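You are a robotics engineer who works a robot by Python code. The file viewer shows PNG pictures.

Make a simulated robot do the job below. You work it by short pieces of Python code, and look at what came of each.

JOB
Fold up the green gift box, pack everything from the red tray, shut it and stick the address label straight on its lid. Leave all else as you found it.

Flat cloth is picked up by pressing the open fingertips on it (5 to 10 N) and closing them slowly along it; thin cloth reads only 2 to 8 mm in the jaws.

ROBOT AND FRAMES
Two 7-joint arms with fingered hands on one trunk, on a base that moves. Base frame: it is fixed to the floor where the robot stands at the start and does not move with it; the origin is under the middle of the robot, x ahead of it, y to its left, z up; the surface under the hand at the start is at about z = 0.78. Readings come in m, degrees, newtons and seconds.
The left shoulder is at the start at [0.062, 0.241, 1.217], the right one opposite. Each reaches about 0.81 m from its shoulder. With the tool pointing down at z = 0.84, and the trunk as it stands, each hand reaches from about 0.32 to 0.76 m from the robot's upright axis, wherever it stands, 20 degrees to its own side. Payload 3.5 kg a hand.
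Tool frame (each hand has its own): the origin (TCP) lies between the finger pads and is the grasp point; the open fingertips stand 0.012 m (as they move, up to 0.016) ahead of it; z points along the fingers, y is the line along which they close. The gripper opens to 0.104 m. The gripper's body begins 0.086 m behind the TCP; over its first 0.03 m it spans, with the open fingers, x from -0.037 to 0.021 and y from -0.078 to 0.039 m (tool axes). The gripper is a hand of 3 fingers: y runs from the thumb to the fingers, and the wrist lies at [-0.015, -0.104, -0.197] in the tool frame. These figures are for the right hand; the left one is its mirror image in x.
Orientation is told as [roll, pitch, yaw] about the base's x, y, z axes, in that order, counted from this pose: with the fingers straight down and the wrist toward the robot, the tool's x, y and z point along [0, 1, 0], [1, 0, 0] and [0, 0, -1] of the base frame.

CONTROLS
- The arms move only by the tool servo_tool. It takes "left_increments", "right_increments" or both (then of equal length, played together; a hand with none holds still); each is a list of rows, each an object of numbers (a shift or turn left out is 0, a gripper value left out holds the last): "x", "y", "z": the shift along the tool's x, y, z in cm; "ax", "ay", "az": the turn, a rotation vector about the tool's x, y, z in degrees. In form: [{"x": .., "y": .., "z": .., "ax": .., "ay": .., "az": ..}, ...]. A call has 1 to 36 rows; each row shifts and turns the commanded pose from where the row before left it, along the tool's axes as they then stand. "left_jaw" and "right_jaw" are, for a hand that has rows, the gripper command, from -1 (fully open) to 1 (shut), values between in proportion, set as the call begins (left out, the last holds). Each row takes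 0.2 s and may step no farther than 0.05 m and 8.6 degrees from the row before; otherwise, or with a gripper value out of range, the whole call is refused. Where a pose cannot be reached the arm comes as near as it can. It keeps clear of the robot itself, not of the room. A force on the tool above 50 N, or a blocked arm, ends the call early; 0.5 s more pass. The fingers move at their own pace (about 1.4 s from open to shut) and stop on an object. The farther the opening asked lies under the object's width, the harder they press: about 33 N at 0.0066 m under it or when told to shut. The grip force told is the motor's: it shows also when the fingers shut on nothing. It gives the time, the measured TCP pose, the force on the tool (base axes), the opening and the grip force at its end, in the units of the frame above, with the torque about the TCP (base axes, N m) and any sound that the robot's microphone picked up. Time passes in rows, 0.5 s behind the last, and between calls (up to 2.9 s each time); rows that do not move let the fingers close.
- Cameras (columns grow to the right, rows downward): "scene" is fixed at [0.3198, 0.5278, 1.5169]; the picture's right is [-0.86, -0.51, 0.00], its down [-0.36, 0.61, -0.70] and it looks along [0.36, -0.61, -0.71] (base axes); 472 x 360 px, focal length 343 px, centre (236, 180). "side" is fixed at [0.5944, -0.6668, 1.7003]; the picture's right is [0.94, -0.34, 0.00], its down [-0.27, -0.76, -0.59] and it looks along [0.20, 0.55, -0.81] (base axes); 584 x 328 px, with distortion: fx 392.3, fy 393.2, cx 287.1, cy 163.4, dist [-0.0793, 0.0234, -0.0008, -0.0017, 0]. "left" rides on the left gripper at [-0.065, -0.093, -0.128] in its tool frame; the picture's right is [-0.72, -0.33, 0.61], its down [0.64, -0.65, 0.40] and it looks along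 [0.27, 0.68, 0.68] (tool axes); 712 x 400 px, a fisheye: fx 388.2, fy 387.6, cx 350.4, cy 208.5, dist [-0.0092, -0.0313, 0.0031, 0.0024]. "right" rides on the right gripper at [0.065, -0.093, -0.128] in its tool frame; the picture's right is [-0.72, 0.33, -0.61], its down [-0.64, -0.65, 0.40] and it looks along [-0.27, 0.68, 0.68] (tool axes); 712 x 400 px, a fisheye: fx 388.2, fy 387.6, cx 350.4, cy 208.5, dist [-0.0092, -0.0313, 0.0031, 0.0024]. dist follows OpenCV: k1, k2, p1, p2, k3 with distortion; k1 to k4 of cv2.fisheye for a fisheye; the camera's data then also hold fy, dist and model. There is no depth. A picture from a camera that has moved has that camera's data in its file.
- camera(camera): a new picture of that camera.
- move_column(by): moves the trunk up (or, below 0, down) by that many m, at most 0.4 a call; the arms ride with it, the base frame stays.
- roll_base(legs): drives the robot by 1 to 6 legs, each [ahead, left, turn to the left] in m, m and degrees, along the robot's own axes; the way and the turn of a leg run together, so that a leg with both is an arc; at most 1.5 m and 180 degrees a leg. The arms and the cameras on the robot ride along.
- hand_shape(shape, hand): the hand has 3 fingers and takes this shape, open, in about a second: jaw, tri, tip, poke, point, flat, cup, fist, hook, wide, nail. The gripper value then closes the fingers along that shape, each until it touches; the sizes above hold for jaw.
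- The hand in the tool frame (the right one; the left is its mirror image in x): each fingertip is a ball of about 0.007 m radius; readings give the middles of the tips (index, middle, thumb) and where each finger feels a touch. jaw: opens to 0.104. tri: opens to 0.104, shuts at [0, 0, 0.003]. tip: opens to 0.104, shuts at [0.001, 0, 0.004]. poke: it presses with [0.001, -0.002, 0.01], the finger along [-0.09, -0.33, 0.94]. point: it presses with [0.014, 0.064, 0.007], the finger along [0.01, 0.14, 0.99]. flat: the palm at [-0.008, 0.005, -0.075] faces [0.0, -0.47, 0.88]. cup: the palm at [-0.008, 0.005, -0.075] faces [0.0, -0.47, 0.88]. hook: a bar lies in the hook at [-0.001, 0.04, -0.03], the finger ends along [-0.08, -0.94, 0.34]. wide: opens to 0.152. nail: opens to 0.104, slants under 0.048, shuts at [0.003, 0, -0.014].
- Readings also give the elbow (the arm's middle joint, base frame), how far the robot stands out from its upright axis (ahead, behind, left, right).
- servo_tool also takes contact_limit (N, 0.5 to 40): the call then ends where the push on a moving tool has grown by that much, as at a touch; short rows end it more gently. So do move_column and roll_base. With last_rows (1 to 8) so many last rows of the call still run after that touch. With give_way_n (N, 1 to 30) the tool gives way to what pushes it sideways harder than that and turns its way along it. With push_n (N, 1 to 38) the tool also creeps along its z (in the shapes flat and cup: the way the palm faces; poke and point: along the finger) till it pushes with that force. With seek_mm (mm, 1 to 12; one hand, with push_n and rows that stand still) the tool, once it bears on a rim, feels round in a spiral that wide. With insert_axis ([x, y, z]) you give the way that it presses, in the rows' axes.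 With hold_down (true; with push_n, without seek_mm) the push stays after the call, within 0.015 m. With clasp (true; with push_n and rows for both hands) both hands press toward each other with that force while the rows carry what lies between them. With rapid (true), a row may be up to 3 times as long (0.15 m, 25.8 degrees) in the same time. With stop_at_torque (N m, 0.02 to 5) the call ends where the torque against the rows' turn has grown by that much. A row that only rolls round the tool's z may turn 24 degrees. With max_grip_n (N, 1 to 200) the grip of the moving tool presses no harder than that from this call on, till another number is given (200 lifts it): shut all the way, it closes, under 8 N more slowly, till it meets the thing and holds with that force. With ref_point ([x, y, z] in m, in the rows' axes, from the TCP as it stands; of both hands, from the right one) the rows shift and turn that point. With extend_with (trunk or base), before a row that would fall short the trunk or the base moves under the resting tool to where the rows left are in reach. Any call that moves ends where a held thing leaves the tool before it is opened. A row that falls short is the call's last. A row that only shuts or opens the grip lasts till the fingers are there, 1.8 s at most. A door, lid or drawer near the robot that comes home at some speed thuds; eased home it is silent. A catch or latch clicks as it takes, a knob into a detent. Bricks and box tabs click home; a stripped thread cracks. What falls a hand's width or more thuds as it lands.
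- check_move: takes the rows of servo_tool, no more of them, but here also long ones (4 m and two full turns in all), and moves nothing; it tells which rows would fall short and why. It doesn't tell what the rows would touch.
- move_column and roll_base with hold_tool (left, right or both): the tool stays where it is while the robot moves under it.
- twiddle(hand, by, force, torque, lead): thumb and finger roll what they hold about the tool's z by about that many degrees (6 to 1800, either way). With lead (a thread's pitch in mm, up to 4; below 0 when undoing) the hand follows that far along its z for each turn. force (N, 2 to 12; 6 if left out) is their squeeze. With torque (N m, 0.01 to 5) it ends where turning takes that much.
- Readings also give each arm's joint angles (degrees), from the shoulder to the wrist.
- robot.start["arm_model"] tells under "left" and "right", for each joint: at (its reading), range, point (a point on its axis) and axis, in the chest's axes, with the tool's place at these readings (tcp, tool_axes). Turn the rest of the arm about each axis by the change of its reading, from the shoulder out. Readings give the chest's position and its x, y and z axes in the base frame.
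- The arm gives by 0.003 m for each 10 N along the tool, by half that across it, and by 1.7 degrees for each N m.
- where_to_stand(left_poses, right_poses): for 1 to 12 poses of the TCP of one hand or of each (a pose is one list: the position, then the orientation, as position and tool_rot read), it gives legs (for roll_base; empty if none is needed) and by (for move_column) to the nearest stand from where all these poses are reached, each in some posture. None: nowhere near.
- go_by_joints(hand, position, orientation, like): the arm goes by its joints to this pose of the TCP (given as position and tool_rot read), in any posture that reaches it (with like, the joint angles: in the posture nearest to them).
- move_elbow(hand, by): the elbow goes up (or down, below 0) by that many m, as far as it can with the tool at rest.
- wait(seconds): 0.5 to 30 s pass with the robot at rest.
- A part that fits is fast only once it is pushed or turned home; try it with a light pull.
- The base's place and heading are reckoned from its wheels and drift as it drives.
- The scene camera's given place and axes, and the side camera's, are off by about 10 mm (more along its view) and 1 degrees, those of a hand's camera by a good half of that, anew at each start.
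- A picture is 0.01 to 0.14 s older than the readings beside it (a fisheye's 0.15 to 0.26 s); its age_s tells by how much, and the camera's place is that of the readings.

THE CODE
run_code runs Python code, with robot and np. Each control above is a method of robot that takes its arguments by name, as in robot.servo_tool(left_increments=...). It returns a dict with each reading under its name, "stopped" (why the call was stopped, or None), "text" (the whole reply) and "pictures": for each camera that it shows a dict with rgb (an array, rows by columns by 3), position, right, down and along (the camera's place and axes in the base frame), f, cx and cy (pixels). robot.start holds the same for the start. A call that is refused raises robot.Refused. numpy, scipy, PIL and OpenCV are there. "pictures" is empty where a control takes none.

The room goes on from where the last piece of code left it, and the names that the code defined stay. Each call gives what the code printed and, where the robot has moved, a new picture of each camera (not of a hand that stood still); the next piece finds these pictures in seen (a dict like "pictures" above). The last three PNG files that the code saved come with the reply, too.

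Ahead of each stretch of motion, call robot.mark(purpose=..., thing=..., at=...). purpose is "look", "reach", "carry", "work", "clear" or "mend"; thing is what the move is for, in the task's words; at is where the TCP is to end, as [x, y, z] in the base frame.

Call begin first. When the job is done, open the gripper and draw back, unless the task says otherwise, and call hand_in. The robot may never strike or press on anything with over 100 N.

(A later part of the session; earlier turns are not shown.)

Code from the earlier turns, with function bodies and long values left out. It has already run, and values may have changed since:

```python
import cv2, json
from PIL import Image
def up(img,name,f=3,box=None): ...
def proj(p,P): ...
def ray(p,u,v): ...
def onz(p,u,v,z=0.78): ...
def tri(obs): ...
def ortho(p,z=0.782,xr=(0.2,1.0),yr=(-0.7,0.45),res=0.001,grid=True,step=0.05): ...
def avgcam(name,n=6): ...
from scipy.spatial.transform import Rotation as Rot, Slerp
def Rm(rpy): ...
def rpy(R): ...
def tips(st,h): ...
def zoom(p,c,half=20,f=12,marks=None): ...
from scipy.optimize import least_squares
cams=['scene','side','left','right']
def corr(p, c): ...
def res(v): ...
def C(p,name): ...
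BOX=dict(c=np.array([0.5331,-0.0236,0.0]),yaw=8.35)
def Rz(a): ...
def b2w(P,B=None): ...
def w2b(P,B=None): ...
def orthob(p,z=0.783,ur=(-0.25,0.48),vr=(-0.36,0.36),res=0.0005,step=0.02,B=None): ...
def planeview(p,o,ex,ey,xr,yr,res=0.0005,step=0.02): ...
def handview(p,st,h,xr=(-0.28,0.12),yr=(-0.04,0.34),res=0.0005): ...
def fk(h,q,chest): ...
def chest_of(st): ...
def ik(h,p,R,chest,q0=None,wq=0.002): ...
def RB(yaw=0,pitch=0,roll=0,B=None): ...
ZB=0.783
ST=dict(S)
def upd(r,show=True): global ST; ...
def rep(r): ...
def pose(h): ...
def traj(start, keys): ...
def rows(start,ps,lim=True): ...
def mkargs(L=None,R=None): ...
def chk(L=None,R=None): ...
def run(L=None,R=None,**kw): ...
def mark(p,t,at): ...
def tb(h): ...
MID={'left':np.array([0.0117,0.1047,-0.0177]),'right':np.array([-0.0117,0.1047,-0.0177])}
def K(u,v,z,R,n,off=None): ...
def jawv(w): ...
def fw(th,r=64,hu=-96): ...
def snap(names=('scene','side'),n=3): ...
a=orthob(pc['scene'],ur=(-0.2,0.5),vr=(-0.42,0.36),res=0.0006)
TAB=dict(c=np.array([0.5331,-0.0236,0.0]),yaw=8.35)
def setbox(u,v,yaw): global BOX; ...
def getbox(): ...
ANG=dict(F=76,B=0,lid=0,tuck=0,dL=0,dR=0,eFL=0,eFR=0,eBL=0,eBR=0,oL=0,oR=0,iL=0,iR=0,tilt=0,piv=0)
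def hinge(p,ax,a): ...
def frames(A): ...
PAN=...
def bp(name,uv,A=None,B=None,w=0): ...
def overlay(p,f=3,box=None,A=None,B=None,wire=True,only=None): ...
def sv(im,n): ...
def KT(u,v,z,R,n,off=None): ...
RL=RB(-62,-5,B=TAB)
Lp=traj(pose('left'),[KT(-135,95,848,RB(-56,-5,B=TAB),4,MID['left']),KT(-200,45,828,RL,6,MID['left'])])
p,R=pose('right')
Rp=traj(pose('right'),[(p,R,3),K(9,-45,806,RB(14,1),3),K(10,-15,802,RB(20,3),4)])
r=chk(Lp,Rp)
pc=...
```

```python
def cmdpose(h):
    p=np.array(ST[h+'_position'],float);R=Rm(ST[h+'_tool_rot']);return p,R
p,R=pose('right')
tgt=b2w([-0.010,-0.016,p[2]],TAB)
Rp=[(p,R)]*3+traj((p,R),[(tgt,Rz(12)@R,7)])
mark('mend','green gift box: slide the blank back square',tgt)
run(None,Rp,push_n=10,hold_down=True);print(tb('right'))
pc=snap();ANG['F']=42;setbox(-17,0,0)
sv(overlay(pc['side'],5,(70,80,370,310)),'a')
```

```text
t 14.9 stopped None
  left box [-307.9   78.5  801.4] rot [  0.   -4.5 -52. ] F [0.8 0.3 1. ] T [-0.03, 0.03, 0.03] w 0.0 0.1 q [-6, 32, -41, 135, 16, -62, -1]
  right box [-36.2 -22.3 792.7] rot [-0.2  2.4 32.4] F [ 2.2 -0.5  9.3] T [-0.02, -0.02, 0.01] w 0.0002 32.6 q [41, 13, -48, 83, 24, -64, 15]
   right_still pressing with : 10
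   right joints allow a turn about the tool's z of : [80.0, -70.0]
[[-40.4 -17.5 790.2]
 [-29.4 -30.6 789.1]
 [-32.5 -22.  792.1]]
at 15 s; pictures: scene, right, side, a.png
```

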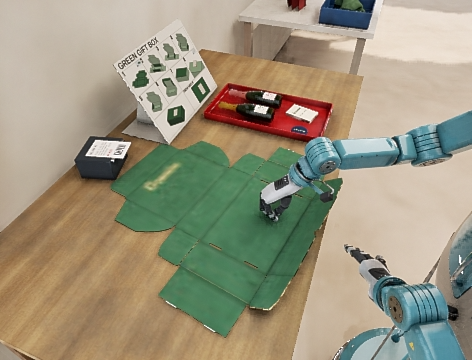

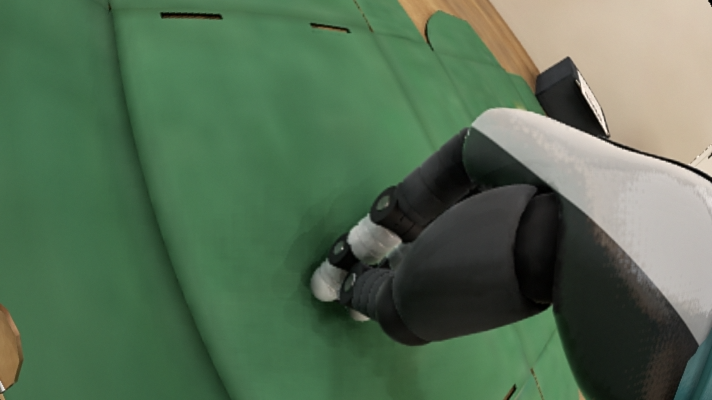

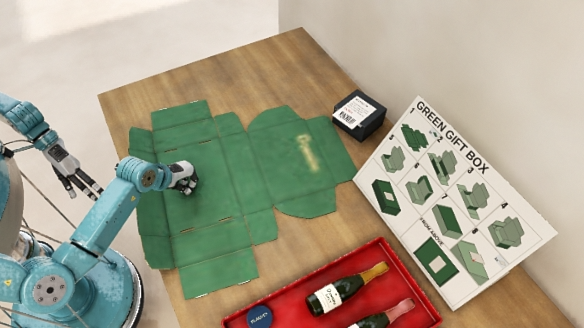

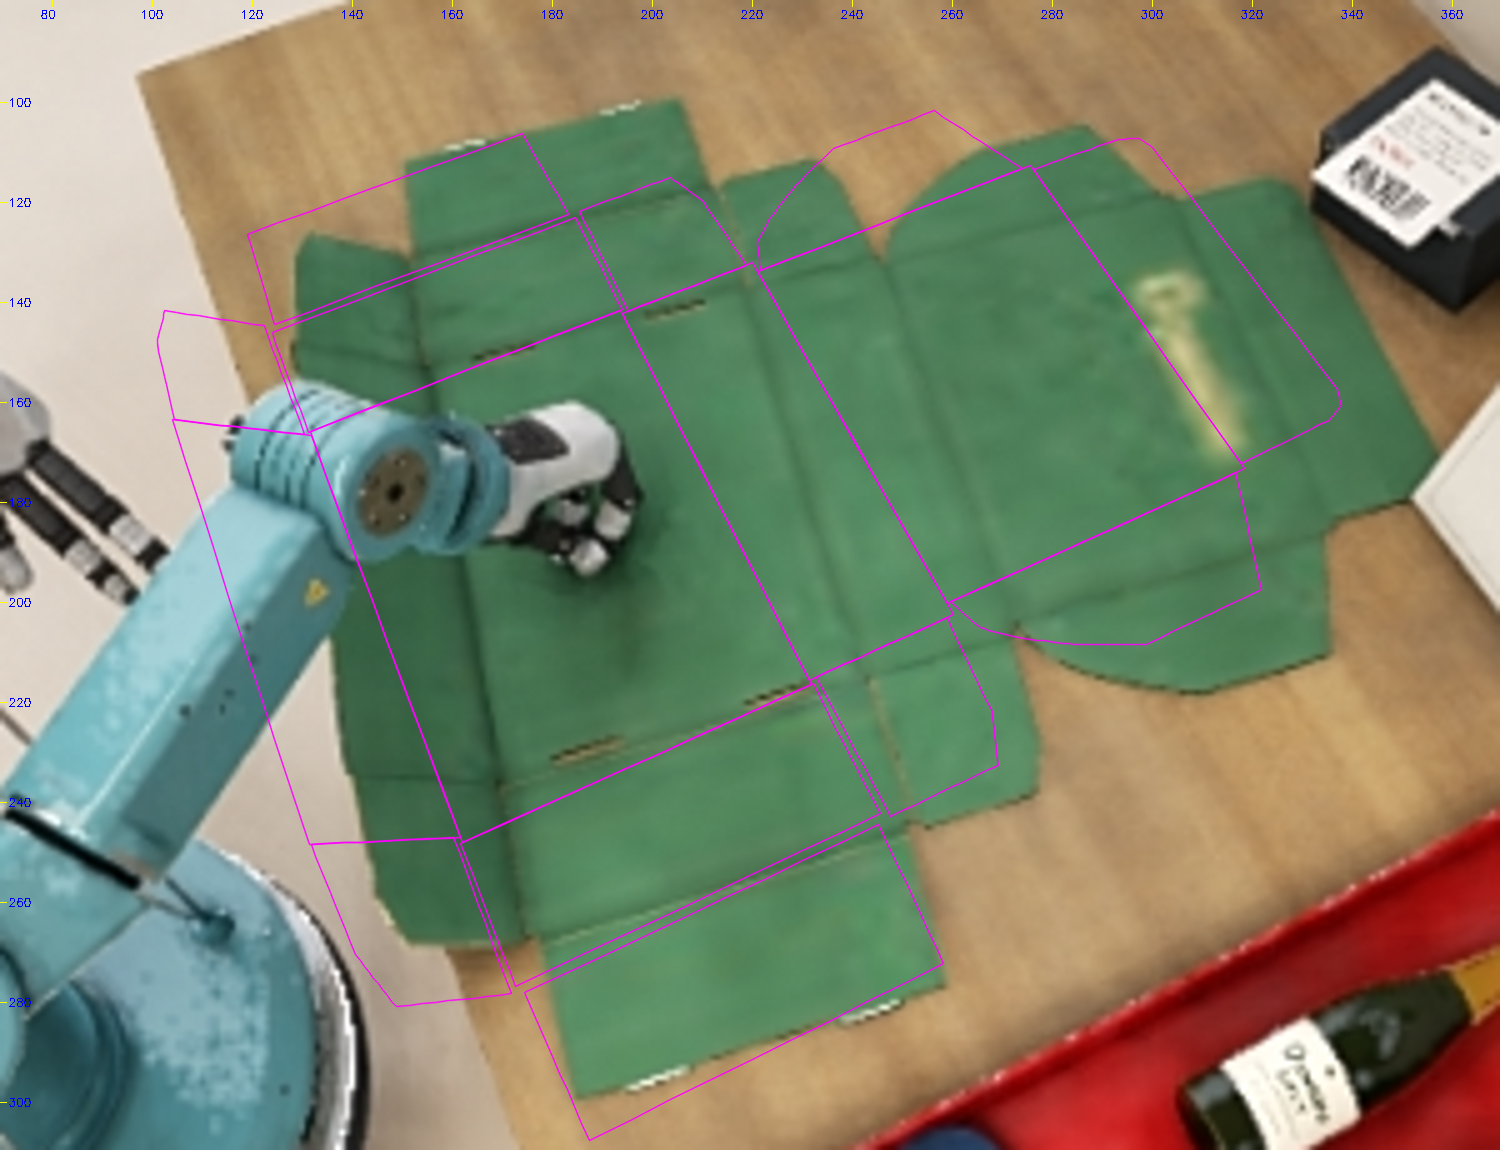

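```python
setbox(33.6,1.1,-9.6)
Rp=traj(pose('right'),[K(-28,-20,803,RB(29,3),2),K(10,-14,803,RB(22,3),3),K(14,-14,800,RB(22,3),1)])
RL=RB(-52,-6)
u,z=fw(38)
Lp=traj(pose('left'),[K(u-14,40,z-6,RL,6,MID['left'])])
r=chk(Lp,Rp)
mark('mend','green gift box: hold the base again, fingers under the front wall',Rp[-1][0])
run(Lp,Rp)
p,R=pose('right')
mark('work','green gift box: hold the base down',p-[0,0,0.005])
run(None,[(p-[0,0,0.003],R)]+[(p-[0,0,0.006],R)]*5,push_n=20,hold_down=True);print(tb('left'),tb('right'))
```

```text
check: every row is in reach
left fingertips at the last pose, as now bent (base frame): [[0.376, 0.021, 0.81], [0.401, 0.025, 0.81], [0.329, 0.035, 0.832]]
right fingertips at the last pose, as now bent (base frame): [[0.574, -0.027, 0.792], [0.582, -0.041, 0.791], [0.58, -0.033, 0.794]]
t 16.6 stopped None
  left box [-240.4  114.4  780.3] rot [  0.3  -5.9 -52.2] F [-0.2  0.6 -0.3] T [-0.04, 0.0, 0.03] w 0.0 0.1 q [3, 37, -37, 123, 31, -53, -7]
  right box [ 12.2 -14.2 794. ] rot [ 0.3  3.5 22.2] F [ 0.8 -0.5 -0.6] T [-0.02, 0.02, 0.04] w 0.0002 33.3 q [47, 5, -46, 68, 20, -63, 21]
   left joints allow a turn about the tool's z of : [260.0, -60.0]
   right joints allow a turn about the tool's z of : [70.0, -60.0]
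t 17.9 stopped None
  left box [-240.1  114.3  781.2] rot [  0.4  -6.  -52. ] F [ 0.1 -0.2  0.4] T [-0.02, -0.03, -0.02] w 0.0 0.1 q [3, 37, -37, 123, 31, -53, -7]
  right box [ 13.1 -11.1 791.8] rot [ 0.3  2.8 21.8] F [-1.9 -1.6 20.3] T [-0.04, 0.03, 0.01] w 0.0002 33.8 q [47, 4, -46, 67, 19, -62, 21]
   left_mean force : [0.05, -0.09, 0.16]
   right_mean force : [-3.09, -1.2, 22.05]
   right_still pressing with : 20
   right joints allow a turn about the tool's z of : [70.0, -50.0]
[[-192.4   35.8  812. ]
 [-167.3   39.1  812.3]
 [-240.7   48.2  833.8]] [[  8.7  -7.2 790.8]
 [ 17.8 -22.3 790.7]
 [ 16.8 -11.  792.2]]
at 18 s; pictures: scene, right, left, side
```

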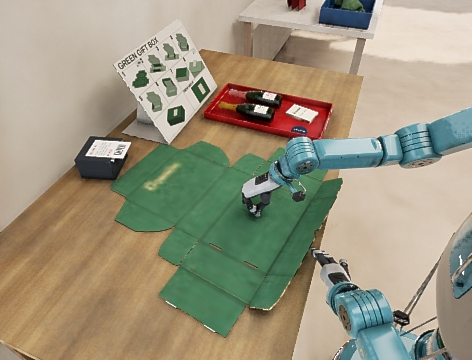

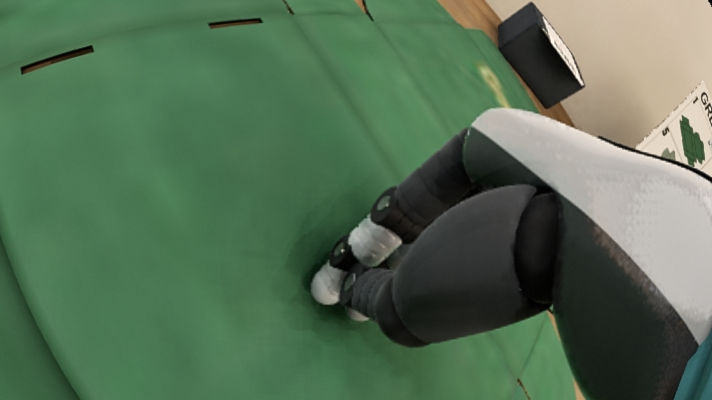

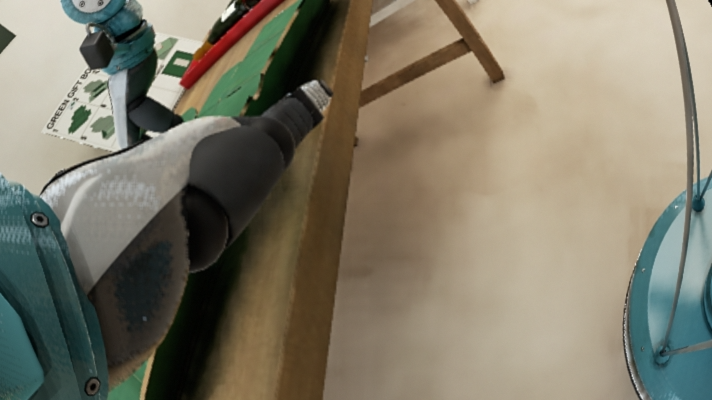

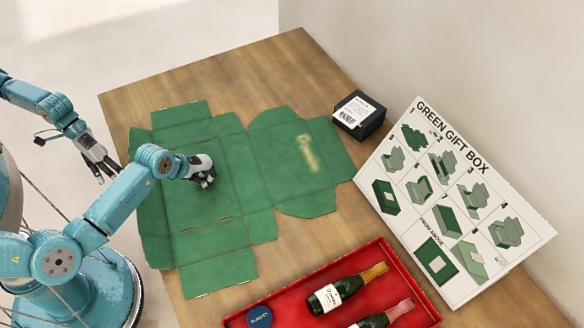

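```python
keys=[]
for th in (55,80,100,118,134):
    u,z=fw(th,62);keys.append(K(u,40,z,RB(-52+th/20,-6+th/16),2,MID['left']))
Lp=traj(pose('left'),keys);Lp+=[Lp[-1]]*2
r=chk(Lp)
if 'fall short' not in r['text']:
    mark('work','green gift box: fold the front wall',Lp[-1][0])
    run(Lp);print(tb('left'),tb('right'))
    pc=snap();ANG['F']=125
    sv(overlay(pc['side'],5,(70,80,370,310)),'a');sv(overlay(pc['scene'],5,(90,120,370,350)),'b')
```

```text
check: every row is in reach
left fingertips at the last pose, as now bent (base frame): [[0.486, 0.015, 0.835], [0.51, 0.021, 0.833], [0.439, 0.02, 0.863]]
t 20.8 stopped None
  left box [-141.5  105.   820. ] rot [ -0.4   1.9 -45.8] F [-2.  -0.   1.6] T [-0.12, -0.18, -0.17] w 0.0 0.1 q [25, 25, -38, 111, 34, -73, -2]
  right box [ 13.1 -11.1 791.8] rot [ 0.4  2.9 21.8] F [-0.8 -0.6 19.9] T [-0.06, 0.05, -0.03] w 0.0002 32.7 q [47, 4, -46, 67, 19, -62, 21]
   left_mean force : [-2.83, 0.24, 1.25]
   left_touch : [None, [0.0166, 0.1157, -0.0231], None]
   right_mean force : [-1.28, -0.15, 19.36]
   right_still pressing with : 20
   left joints allow a turn about the tool's z of : [190.0, -80.0]
[[ -83.1   29.7  838.1]
 [ -55.5   34.   840.1]
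 [-129.9   34.8  865.6]] [[  8.7  -7.2 790.8]
 [ 17.8 -22.3 790.7]
 [ 16.8 -11.  792.2]]
at 21 s; pictures: scene, left, side, a.png, b.png
```

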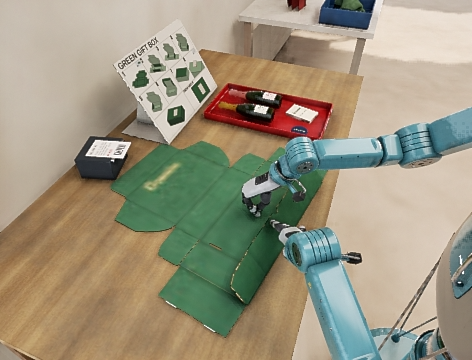

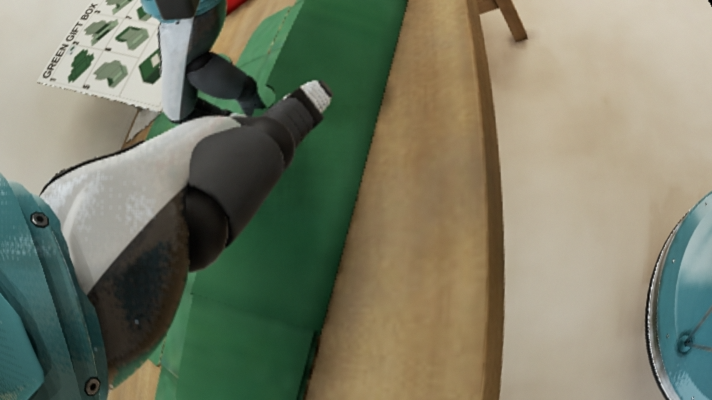

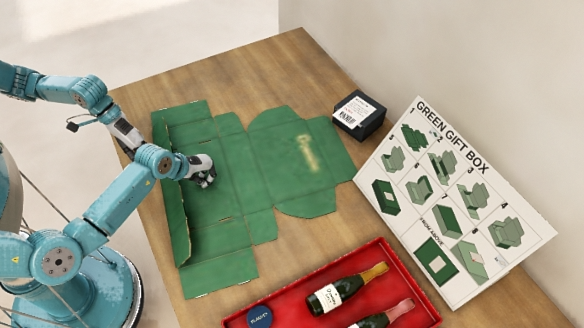

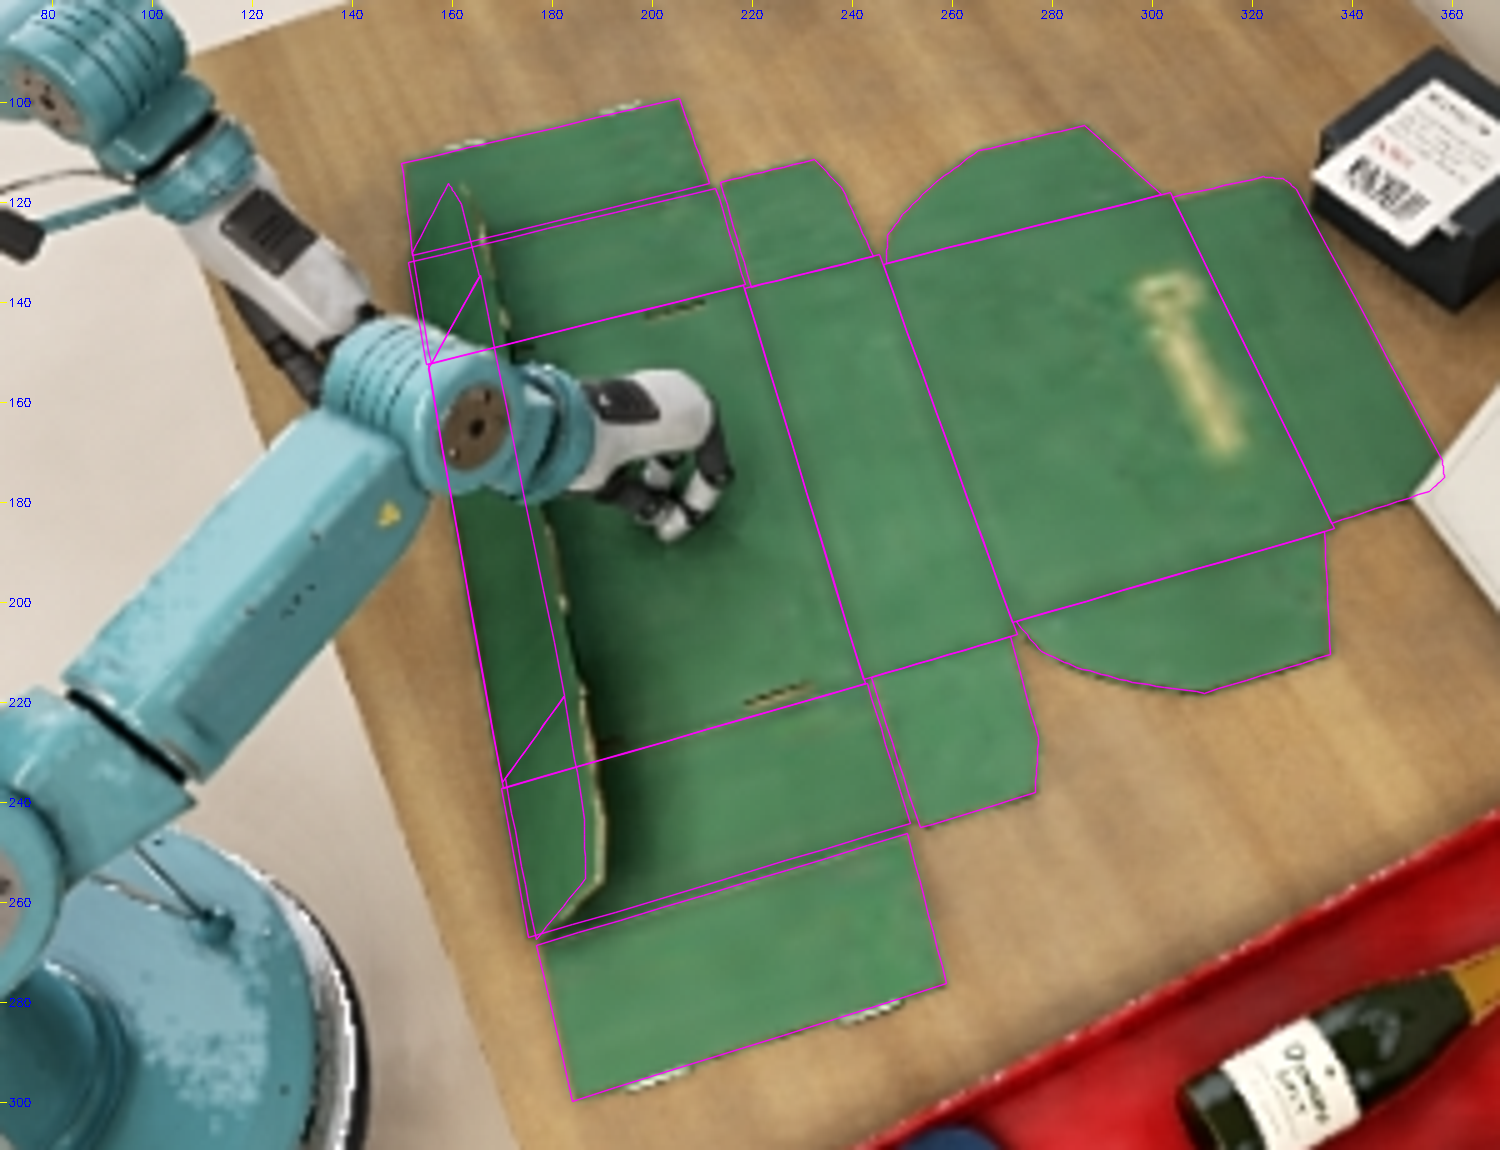

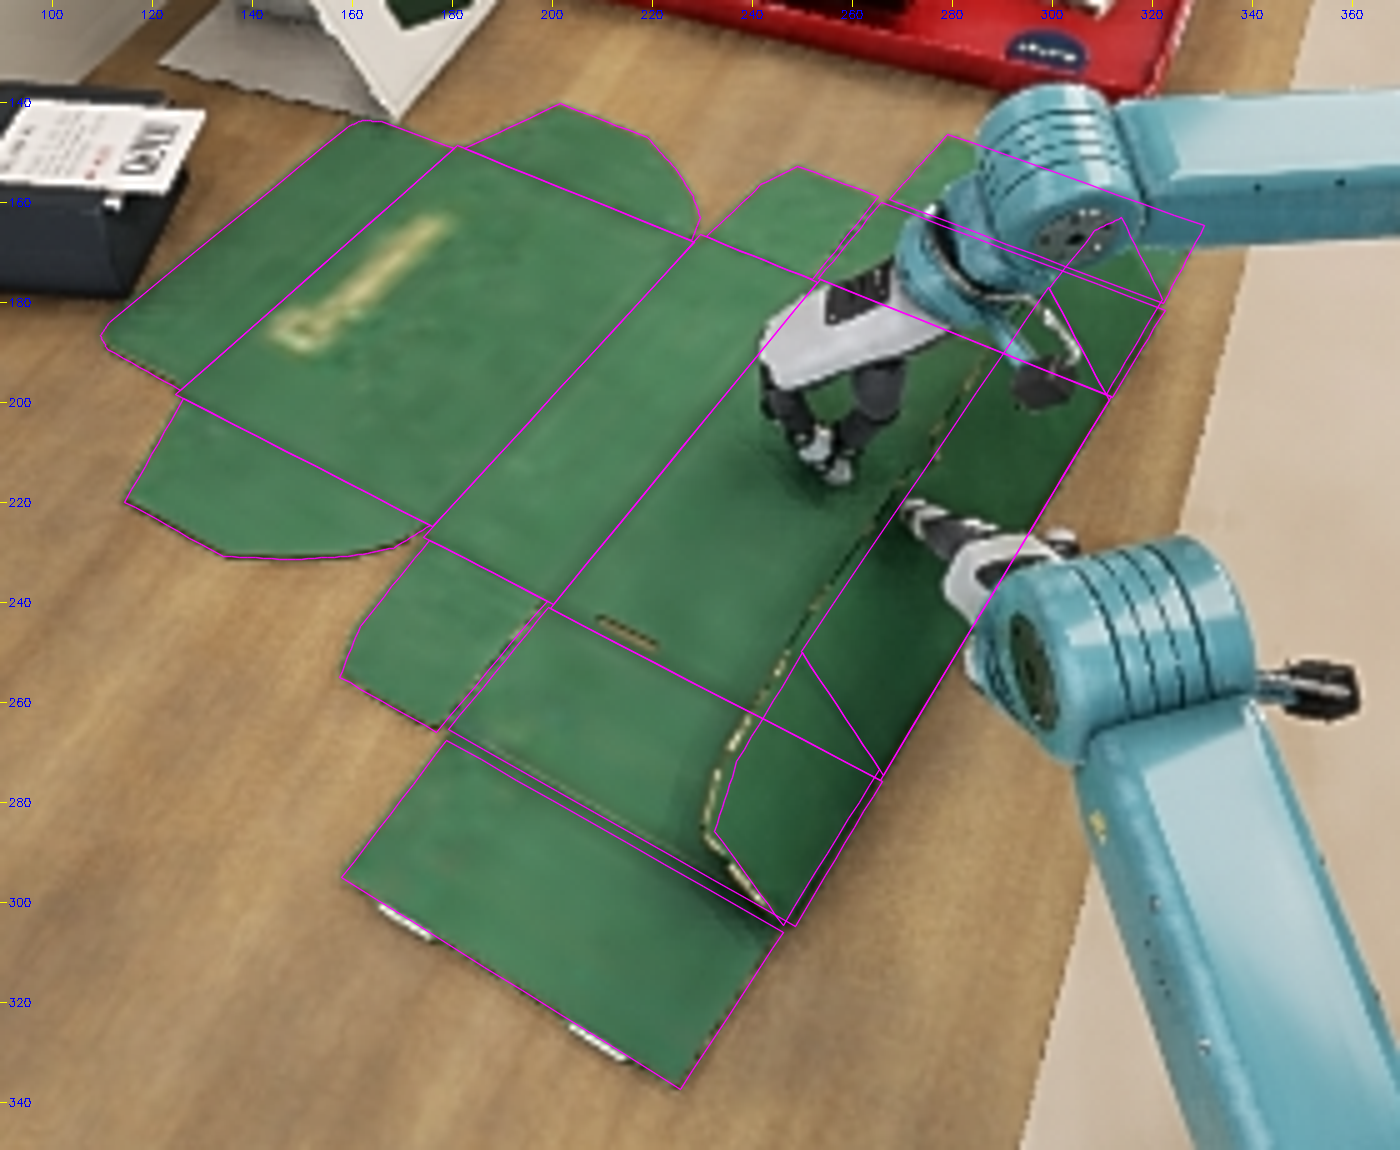

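```python
keys=[]
u,z=fw(105,66);keys.append(K(u,46,z,RB(-48,0),2,MID['left']))
keys.append(K(-128,70,868,RB(-52,-2),3,MID['left']))
Lp=traj(pose('left'),keys)
mark('clear','green gift box: front wall',Lp[-1][0])
run(Lp)
pc=snap();ANG['F']=98
sv(overlay(pc['side'],5,(70,80,370,310)),'a');sv(overlay(pc['scene'],5,(90,120,370,350)),'b')
B1=dict(c=b2w([-0.094,0.0,0],TAB),yaw=TAB['yaw'])
def PB(u,v,z,R,off=None,B=B1):
    p=b2w(np.array([u,v,z])/1000.,B);return (p-R@off if off is not None else p),R
THB={'left':np.array([-0.0495,0.0505,-0.0442]),'right':np.array([0.0495,0.0505,-0.0442])}
tests=[('left','entry0',*PB(190,215,790,RB(-72,-15,B=B1),MID['left'])),('left','entry1',*PB(228,72,790,RB(-72,-15,B=B1),MID['left'])),
('left','60',*PB(140,115,840,RB(-85,-8,B=B1),THB['left'])),('left','124',*PB(62,115,848,RB(-90,-8,B=B1),THB['left'])),
('right','pinch',*PB(-90,40,825,RB(0,8,B=B1))),('right','tilt',*PB(-100,40,810,RB(0,-4,B=B1))),('right','hold',*PB(5,-10,792,RB(10,-12,B=B1)))]
cp,cR=chest_of(ST)
for dz in (-0.04,-0.08):
    print(dz)
    for h,n,p,R in tests:
        q,e,a,pts=ik(h,p,R,(cp+[0,0,dz],cR),ST[h+'_joint angles']);print('  ',h,n,p.round(2),q.round(0),round(e,3),round(a,1),'elbow',pts[3].round(2),'wrist',pts[5].round(2))
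print(robot.where_to_stand(left_poses=[list(p)+list(rpy(R)) for h,n,p,R in tests if h=='left'],right_poses=[list(p)+list(rpy(R)) for h,n,p,R in tests if h=='right'])['text'])
print(ST['chest position'],ST['chest axes'])
```

```text
t 22.9 stopped None
  left box [-200.9  145.7  845.4] rot [  0.2  -1.7 -51.6] F [ 0.5  0.8 -0.1] T [-0.02, 0.0, -0.01] w 0.0 0.1 q [14, 39, -32, 127, 42, -69, -5]
  right box [ 13.1 -11.  791.8] rot [ 0.4  3.  21.8] F [-1.  -0.5 20.5] T [-0.03, 0.01, -0.01] w 0.0002 33.7 q [47, 4, -46, 67, 19, -62, 21]
   right_still pressing with : 20
   left joints allow a turn about the tool's z of : [210.0, -90.0]
-0.04
   left entry0 [0.54 0.28 0.75] [ 37.  28. -10.  56.  81. -72. -82.] 0.0 0.0 elbow [0.22 0.38 0.96] wrist [0.49 0.43 0.91]
   left entry1 [0.6  0.15 0.75] [ 48.  13. -19.  44.  72. -62. -77.] 0.0 0.0 elbow [0.28 0.3  0.97] wrist [0.55 0.29 0.91]
   left 60 [0.6  0.15 0.79] [ 58.  12. -23.  39.  70. -75. -79.] 0.0 0.0 elbow [0.31 0.29 1.01] wrist [0.58 0.28 0.97]
   left 124 [0.53 0.14 0.8 ] [ 44.  21. -28.  71.  74. -78. -66.] 0.0 0.0 elbow [0.25 0.34 0.96] wrist [0.52 0.27 0.98]
   right pinch [ 0.35 -0.01  0.82] [  19.    3.  -50.  123.   -8. -107.   39.] 0.0 0.0 elbow [ 0.14 -0.23  0.89] wrist [ 0.27 -0.04  1.03]
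   right tilt [ 0.34 -0.01  0.81] [  8.   7. -54. 127. -24. -92.  40.] 0.0 0.0 elbow [ 0.08 -0.25  0.88] wrist [ 0.22 -0.04  1.  ]
   right hold [ 0.45 -0.05  0.79] [ 19.  18. -46. 115.  -4. -68.  35.] 0.0 0.0 elbow [ 0.14 -0.31  0.9 ] wrist [ 0.32 -0.11  0.96]
-0.08
   left entry0 [0.54 0.28 0.75] [ 36.  31. -11.  65.  82. -74. -74.] 0.0 0.0 elbow [0.21 0.39 0.92] wrist [0.49 0.43 0.91]
   left entry1 [0.6  0.15 0.75] [ 47.  16. -21.  55.  72. -65. -67.] 0.0 0.0 elbow [0.27 0.31 0.93] wrist [0.55 0.29 0.91]
   left 60 [0.6  0.15 0.79] [ 58.  15. -25.  49.  71. -78. -71.] 0.0 0.0 elbow [0.31 0.31 0.97] wrist [0.58 0.28 0.97]
   left 124 [0.53 0.14 0.8 ] [ 46.  23. -29.  77.  75. -80. -60.] 0.0 0.0 elbow [0.26 0.35 0.94] wrist [0.52 0.27 0.98]
   right pinch [ 0.35 -0.01  0.82] [  57.   17.  -77.  127.   27. -108.   80.] 0.0 0.0 elbow [ 0.29 -0.3   0.95] wrist [ 0.27 -0.04  1.03]
   right tilt [ 0.34 -0.01  0.81] [  8.   2. -52. 132. -25. -99.  33.] 0.0 0.0 elbow [ 0.09 -0.23  0.84] wrist [ 0.22 -0.04  1.  ]
   right hold [ 0.45 -0.05  0.79] [ 23.  18. -46. 121.  -1. -76.  34.] 0.0 0.0 elbow [ 0.16 -0.31  0.86] wrist [ 0.32 -0.11  0.96]
legs: [[-0.075, 0.0, 0.0]]
by: -0.3
[0.0396, 0.0001, 1.2194] [[0.9934, 0.0, -0.115], [0.0, 1.0, 0.0], [0.115, 0.0, 0.9934]]
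at 23 s; pictures: scene, left, side, a.png, b.png
```

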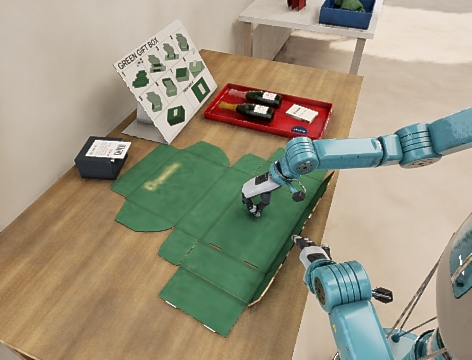

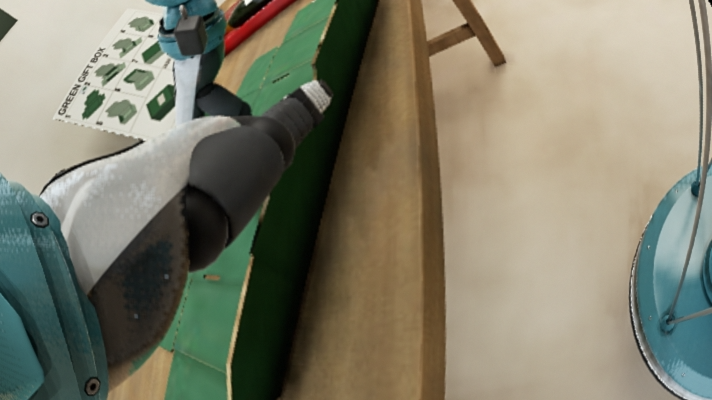

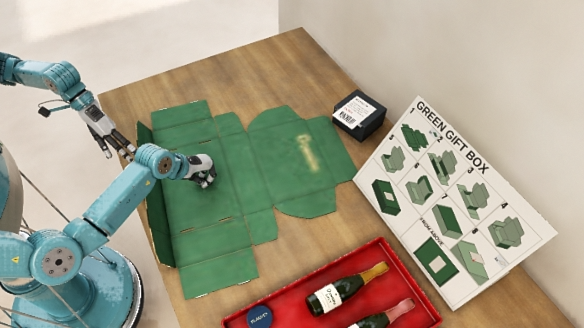

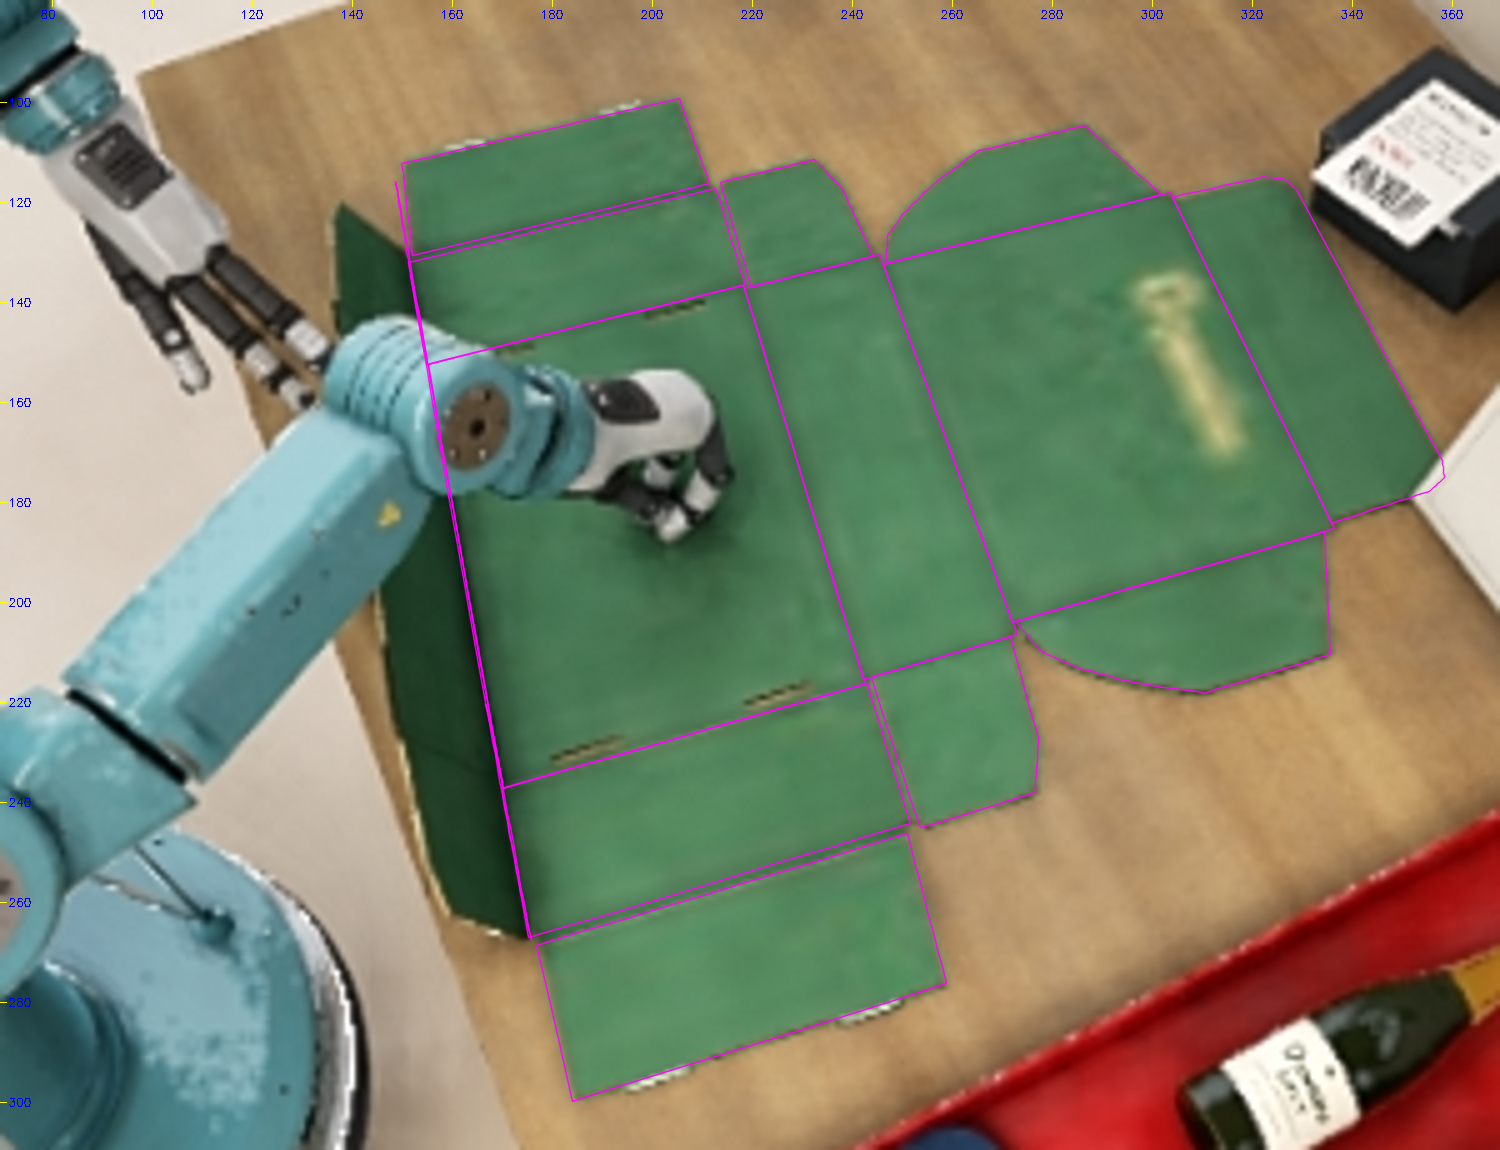

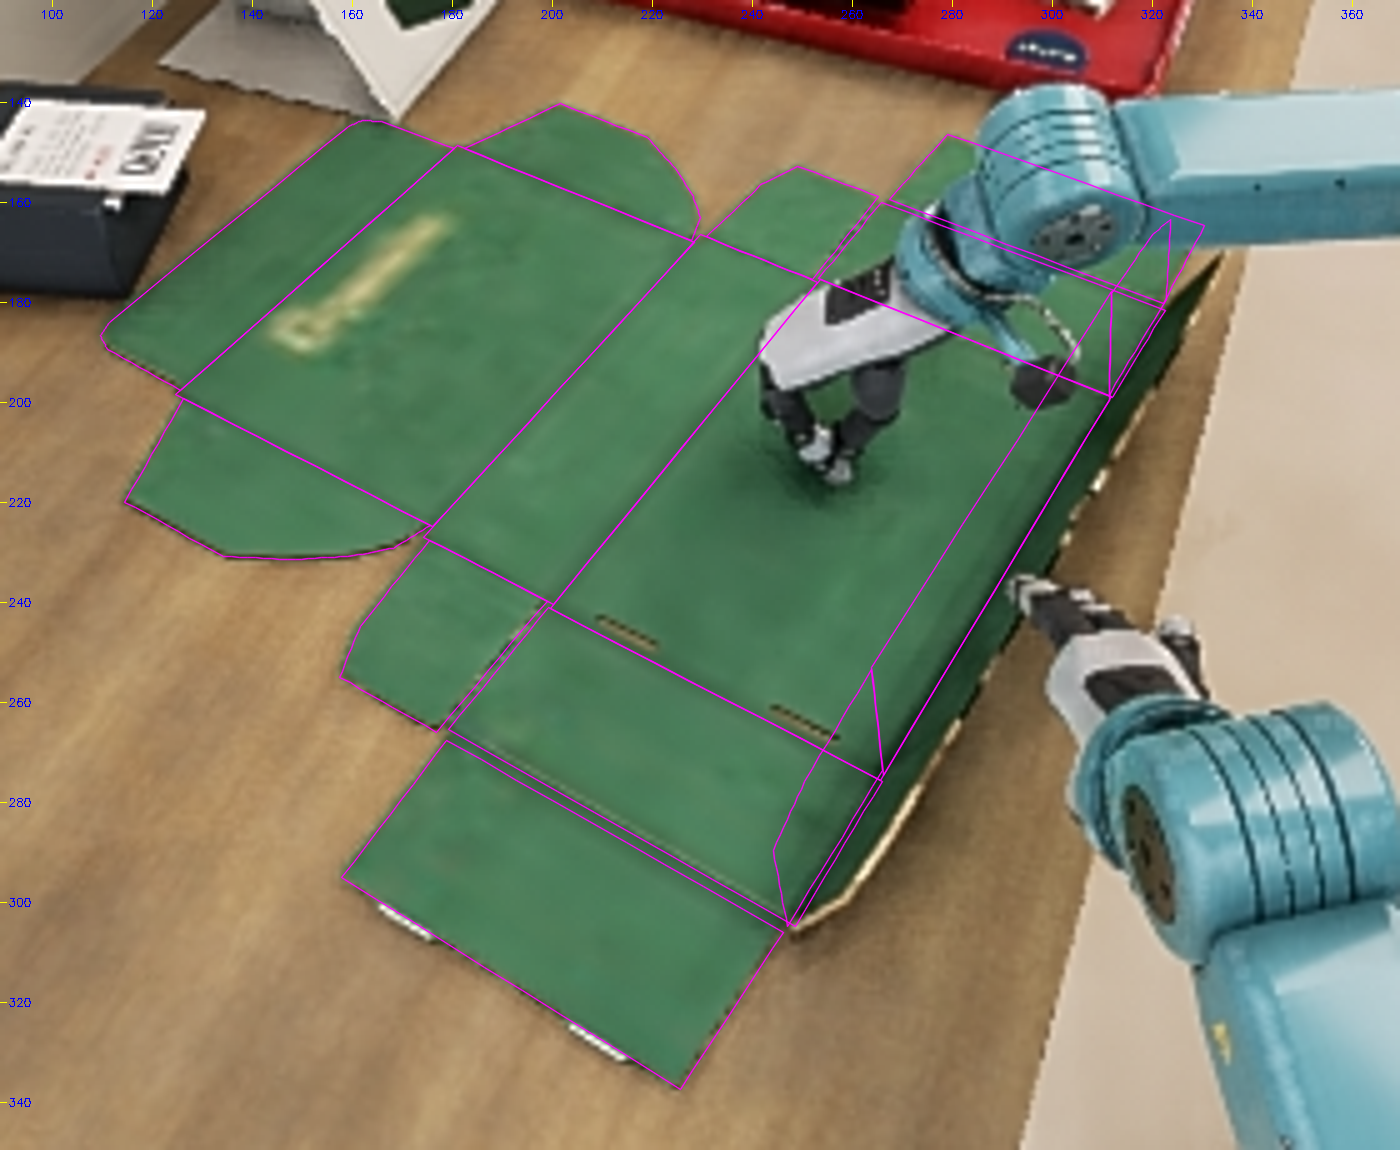

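```python
def fit(obs,free,pose_free=False,verbose=True):
    # obs: (cam dict, panel, (a,b) panel mm, (px,py))
    g0=getbox()
    def f(x):
        A=dict(ANG);A.update(zip(free,x));g=x[len(free):] if pose_free else g0
        B=dict(c=b2w([g[0]/1000,g[1]/1000,0],TAB),yaw=TAB['yaw']+g[2])
        return np.concatenate([proj(p,bp(n,ab,A,B))[0]-uv for p,n,ab,uv in obs]+[(x[:len(free)]-x0[:len(free)])*0.003])
    x0=np.r_[[ANG[k] for k in free],g0 if pose_free else []].astype(float)
    s=least_squares(f,x0);ANG.update(zip(free,s.x.round(1).tolist()))
    if pose_free: setbox(*s.x[len(free):])
    if verbose: print({k:ANG[k] for k in free},getbox().round(1),'res',s.fun[:2*len(obs)].round(1).tolist())
def px(x,y,f,box): return np.array([x/f+box[0]-0.5,y/f+box[1]-0.5])
bs=(70,80,370,310);bc=(90,120,370,350)
fit([(pc['side'],'eFL',(-162,232),px(341,203,5,bs)),(pc['side'],'eFR',(-162,-232),px(448,913,5,bs)),(pc['scene'],'eFL',(-162,232),px(845,900,5,bc))],['F'])
pc=snap(cams)
sv(overlay(pc['side'],7,(100,100,230,290),only=['F','eFL','eFR']),'a');sv(overlay(pc['scene'],7,(220,150,370,320),only=['F','eFL','eFR']),'b');sv(overlay(pc['left'],3,(120,0,520,400),only=['F','eFL','eFR']),'c')
print(tb('left'),w2b(bp('F',(-178,70)))*1000,ST['left_fingertips'])
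```

```text
{'F': 66.9} [33.6  1.1 -9.6] res [-0.6, -0.5, -0.4, -0.2, 0.2, -0.9]
[[-152.6   66.4  869.2]
 [-127.3   70.1  867.7]
 [-198.6   76.7  894.1]] [[-128.17164356   70.          858.42536278]] [[-0.0114, 0.0928, -0.0211], [0.0107, 0.1056, -0.0191], [-0.0409, 0.0569, -0.0472]]
at 23 s; pictures: a.png, b.png, c.png
```

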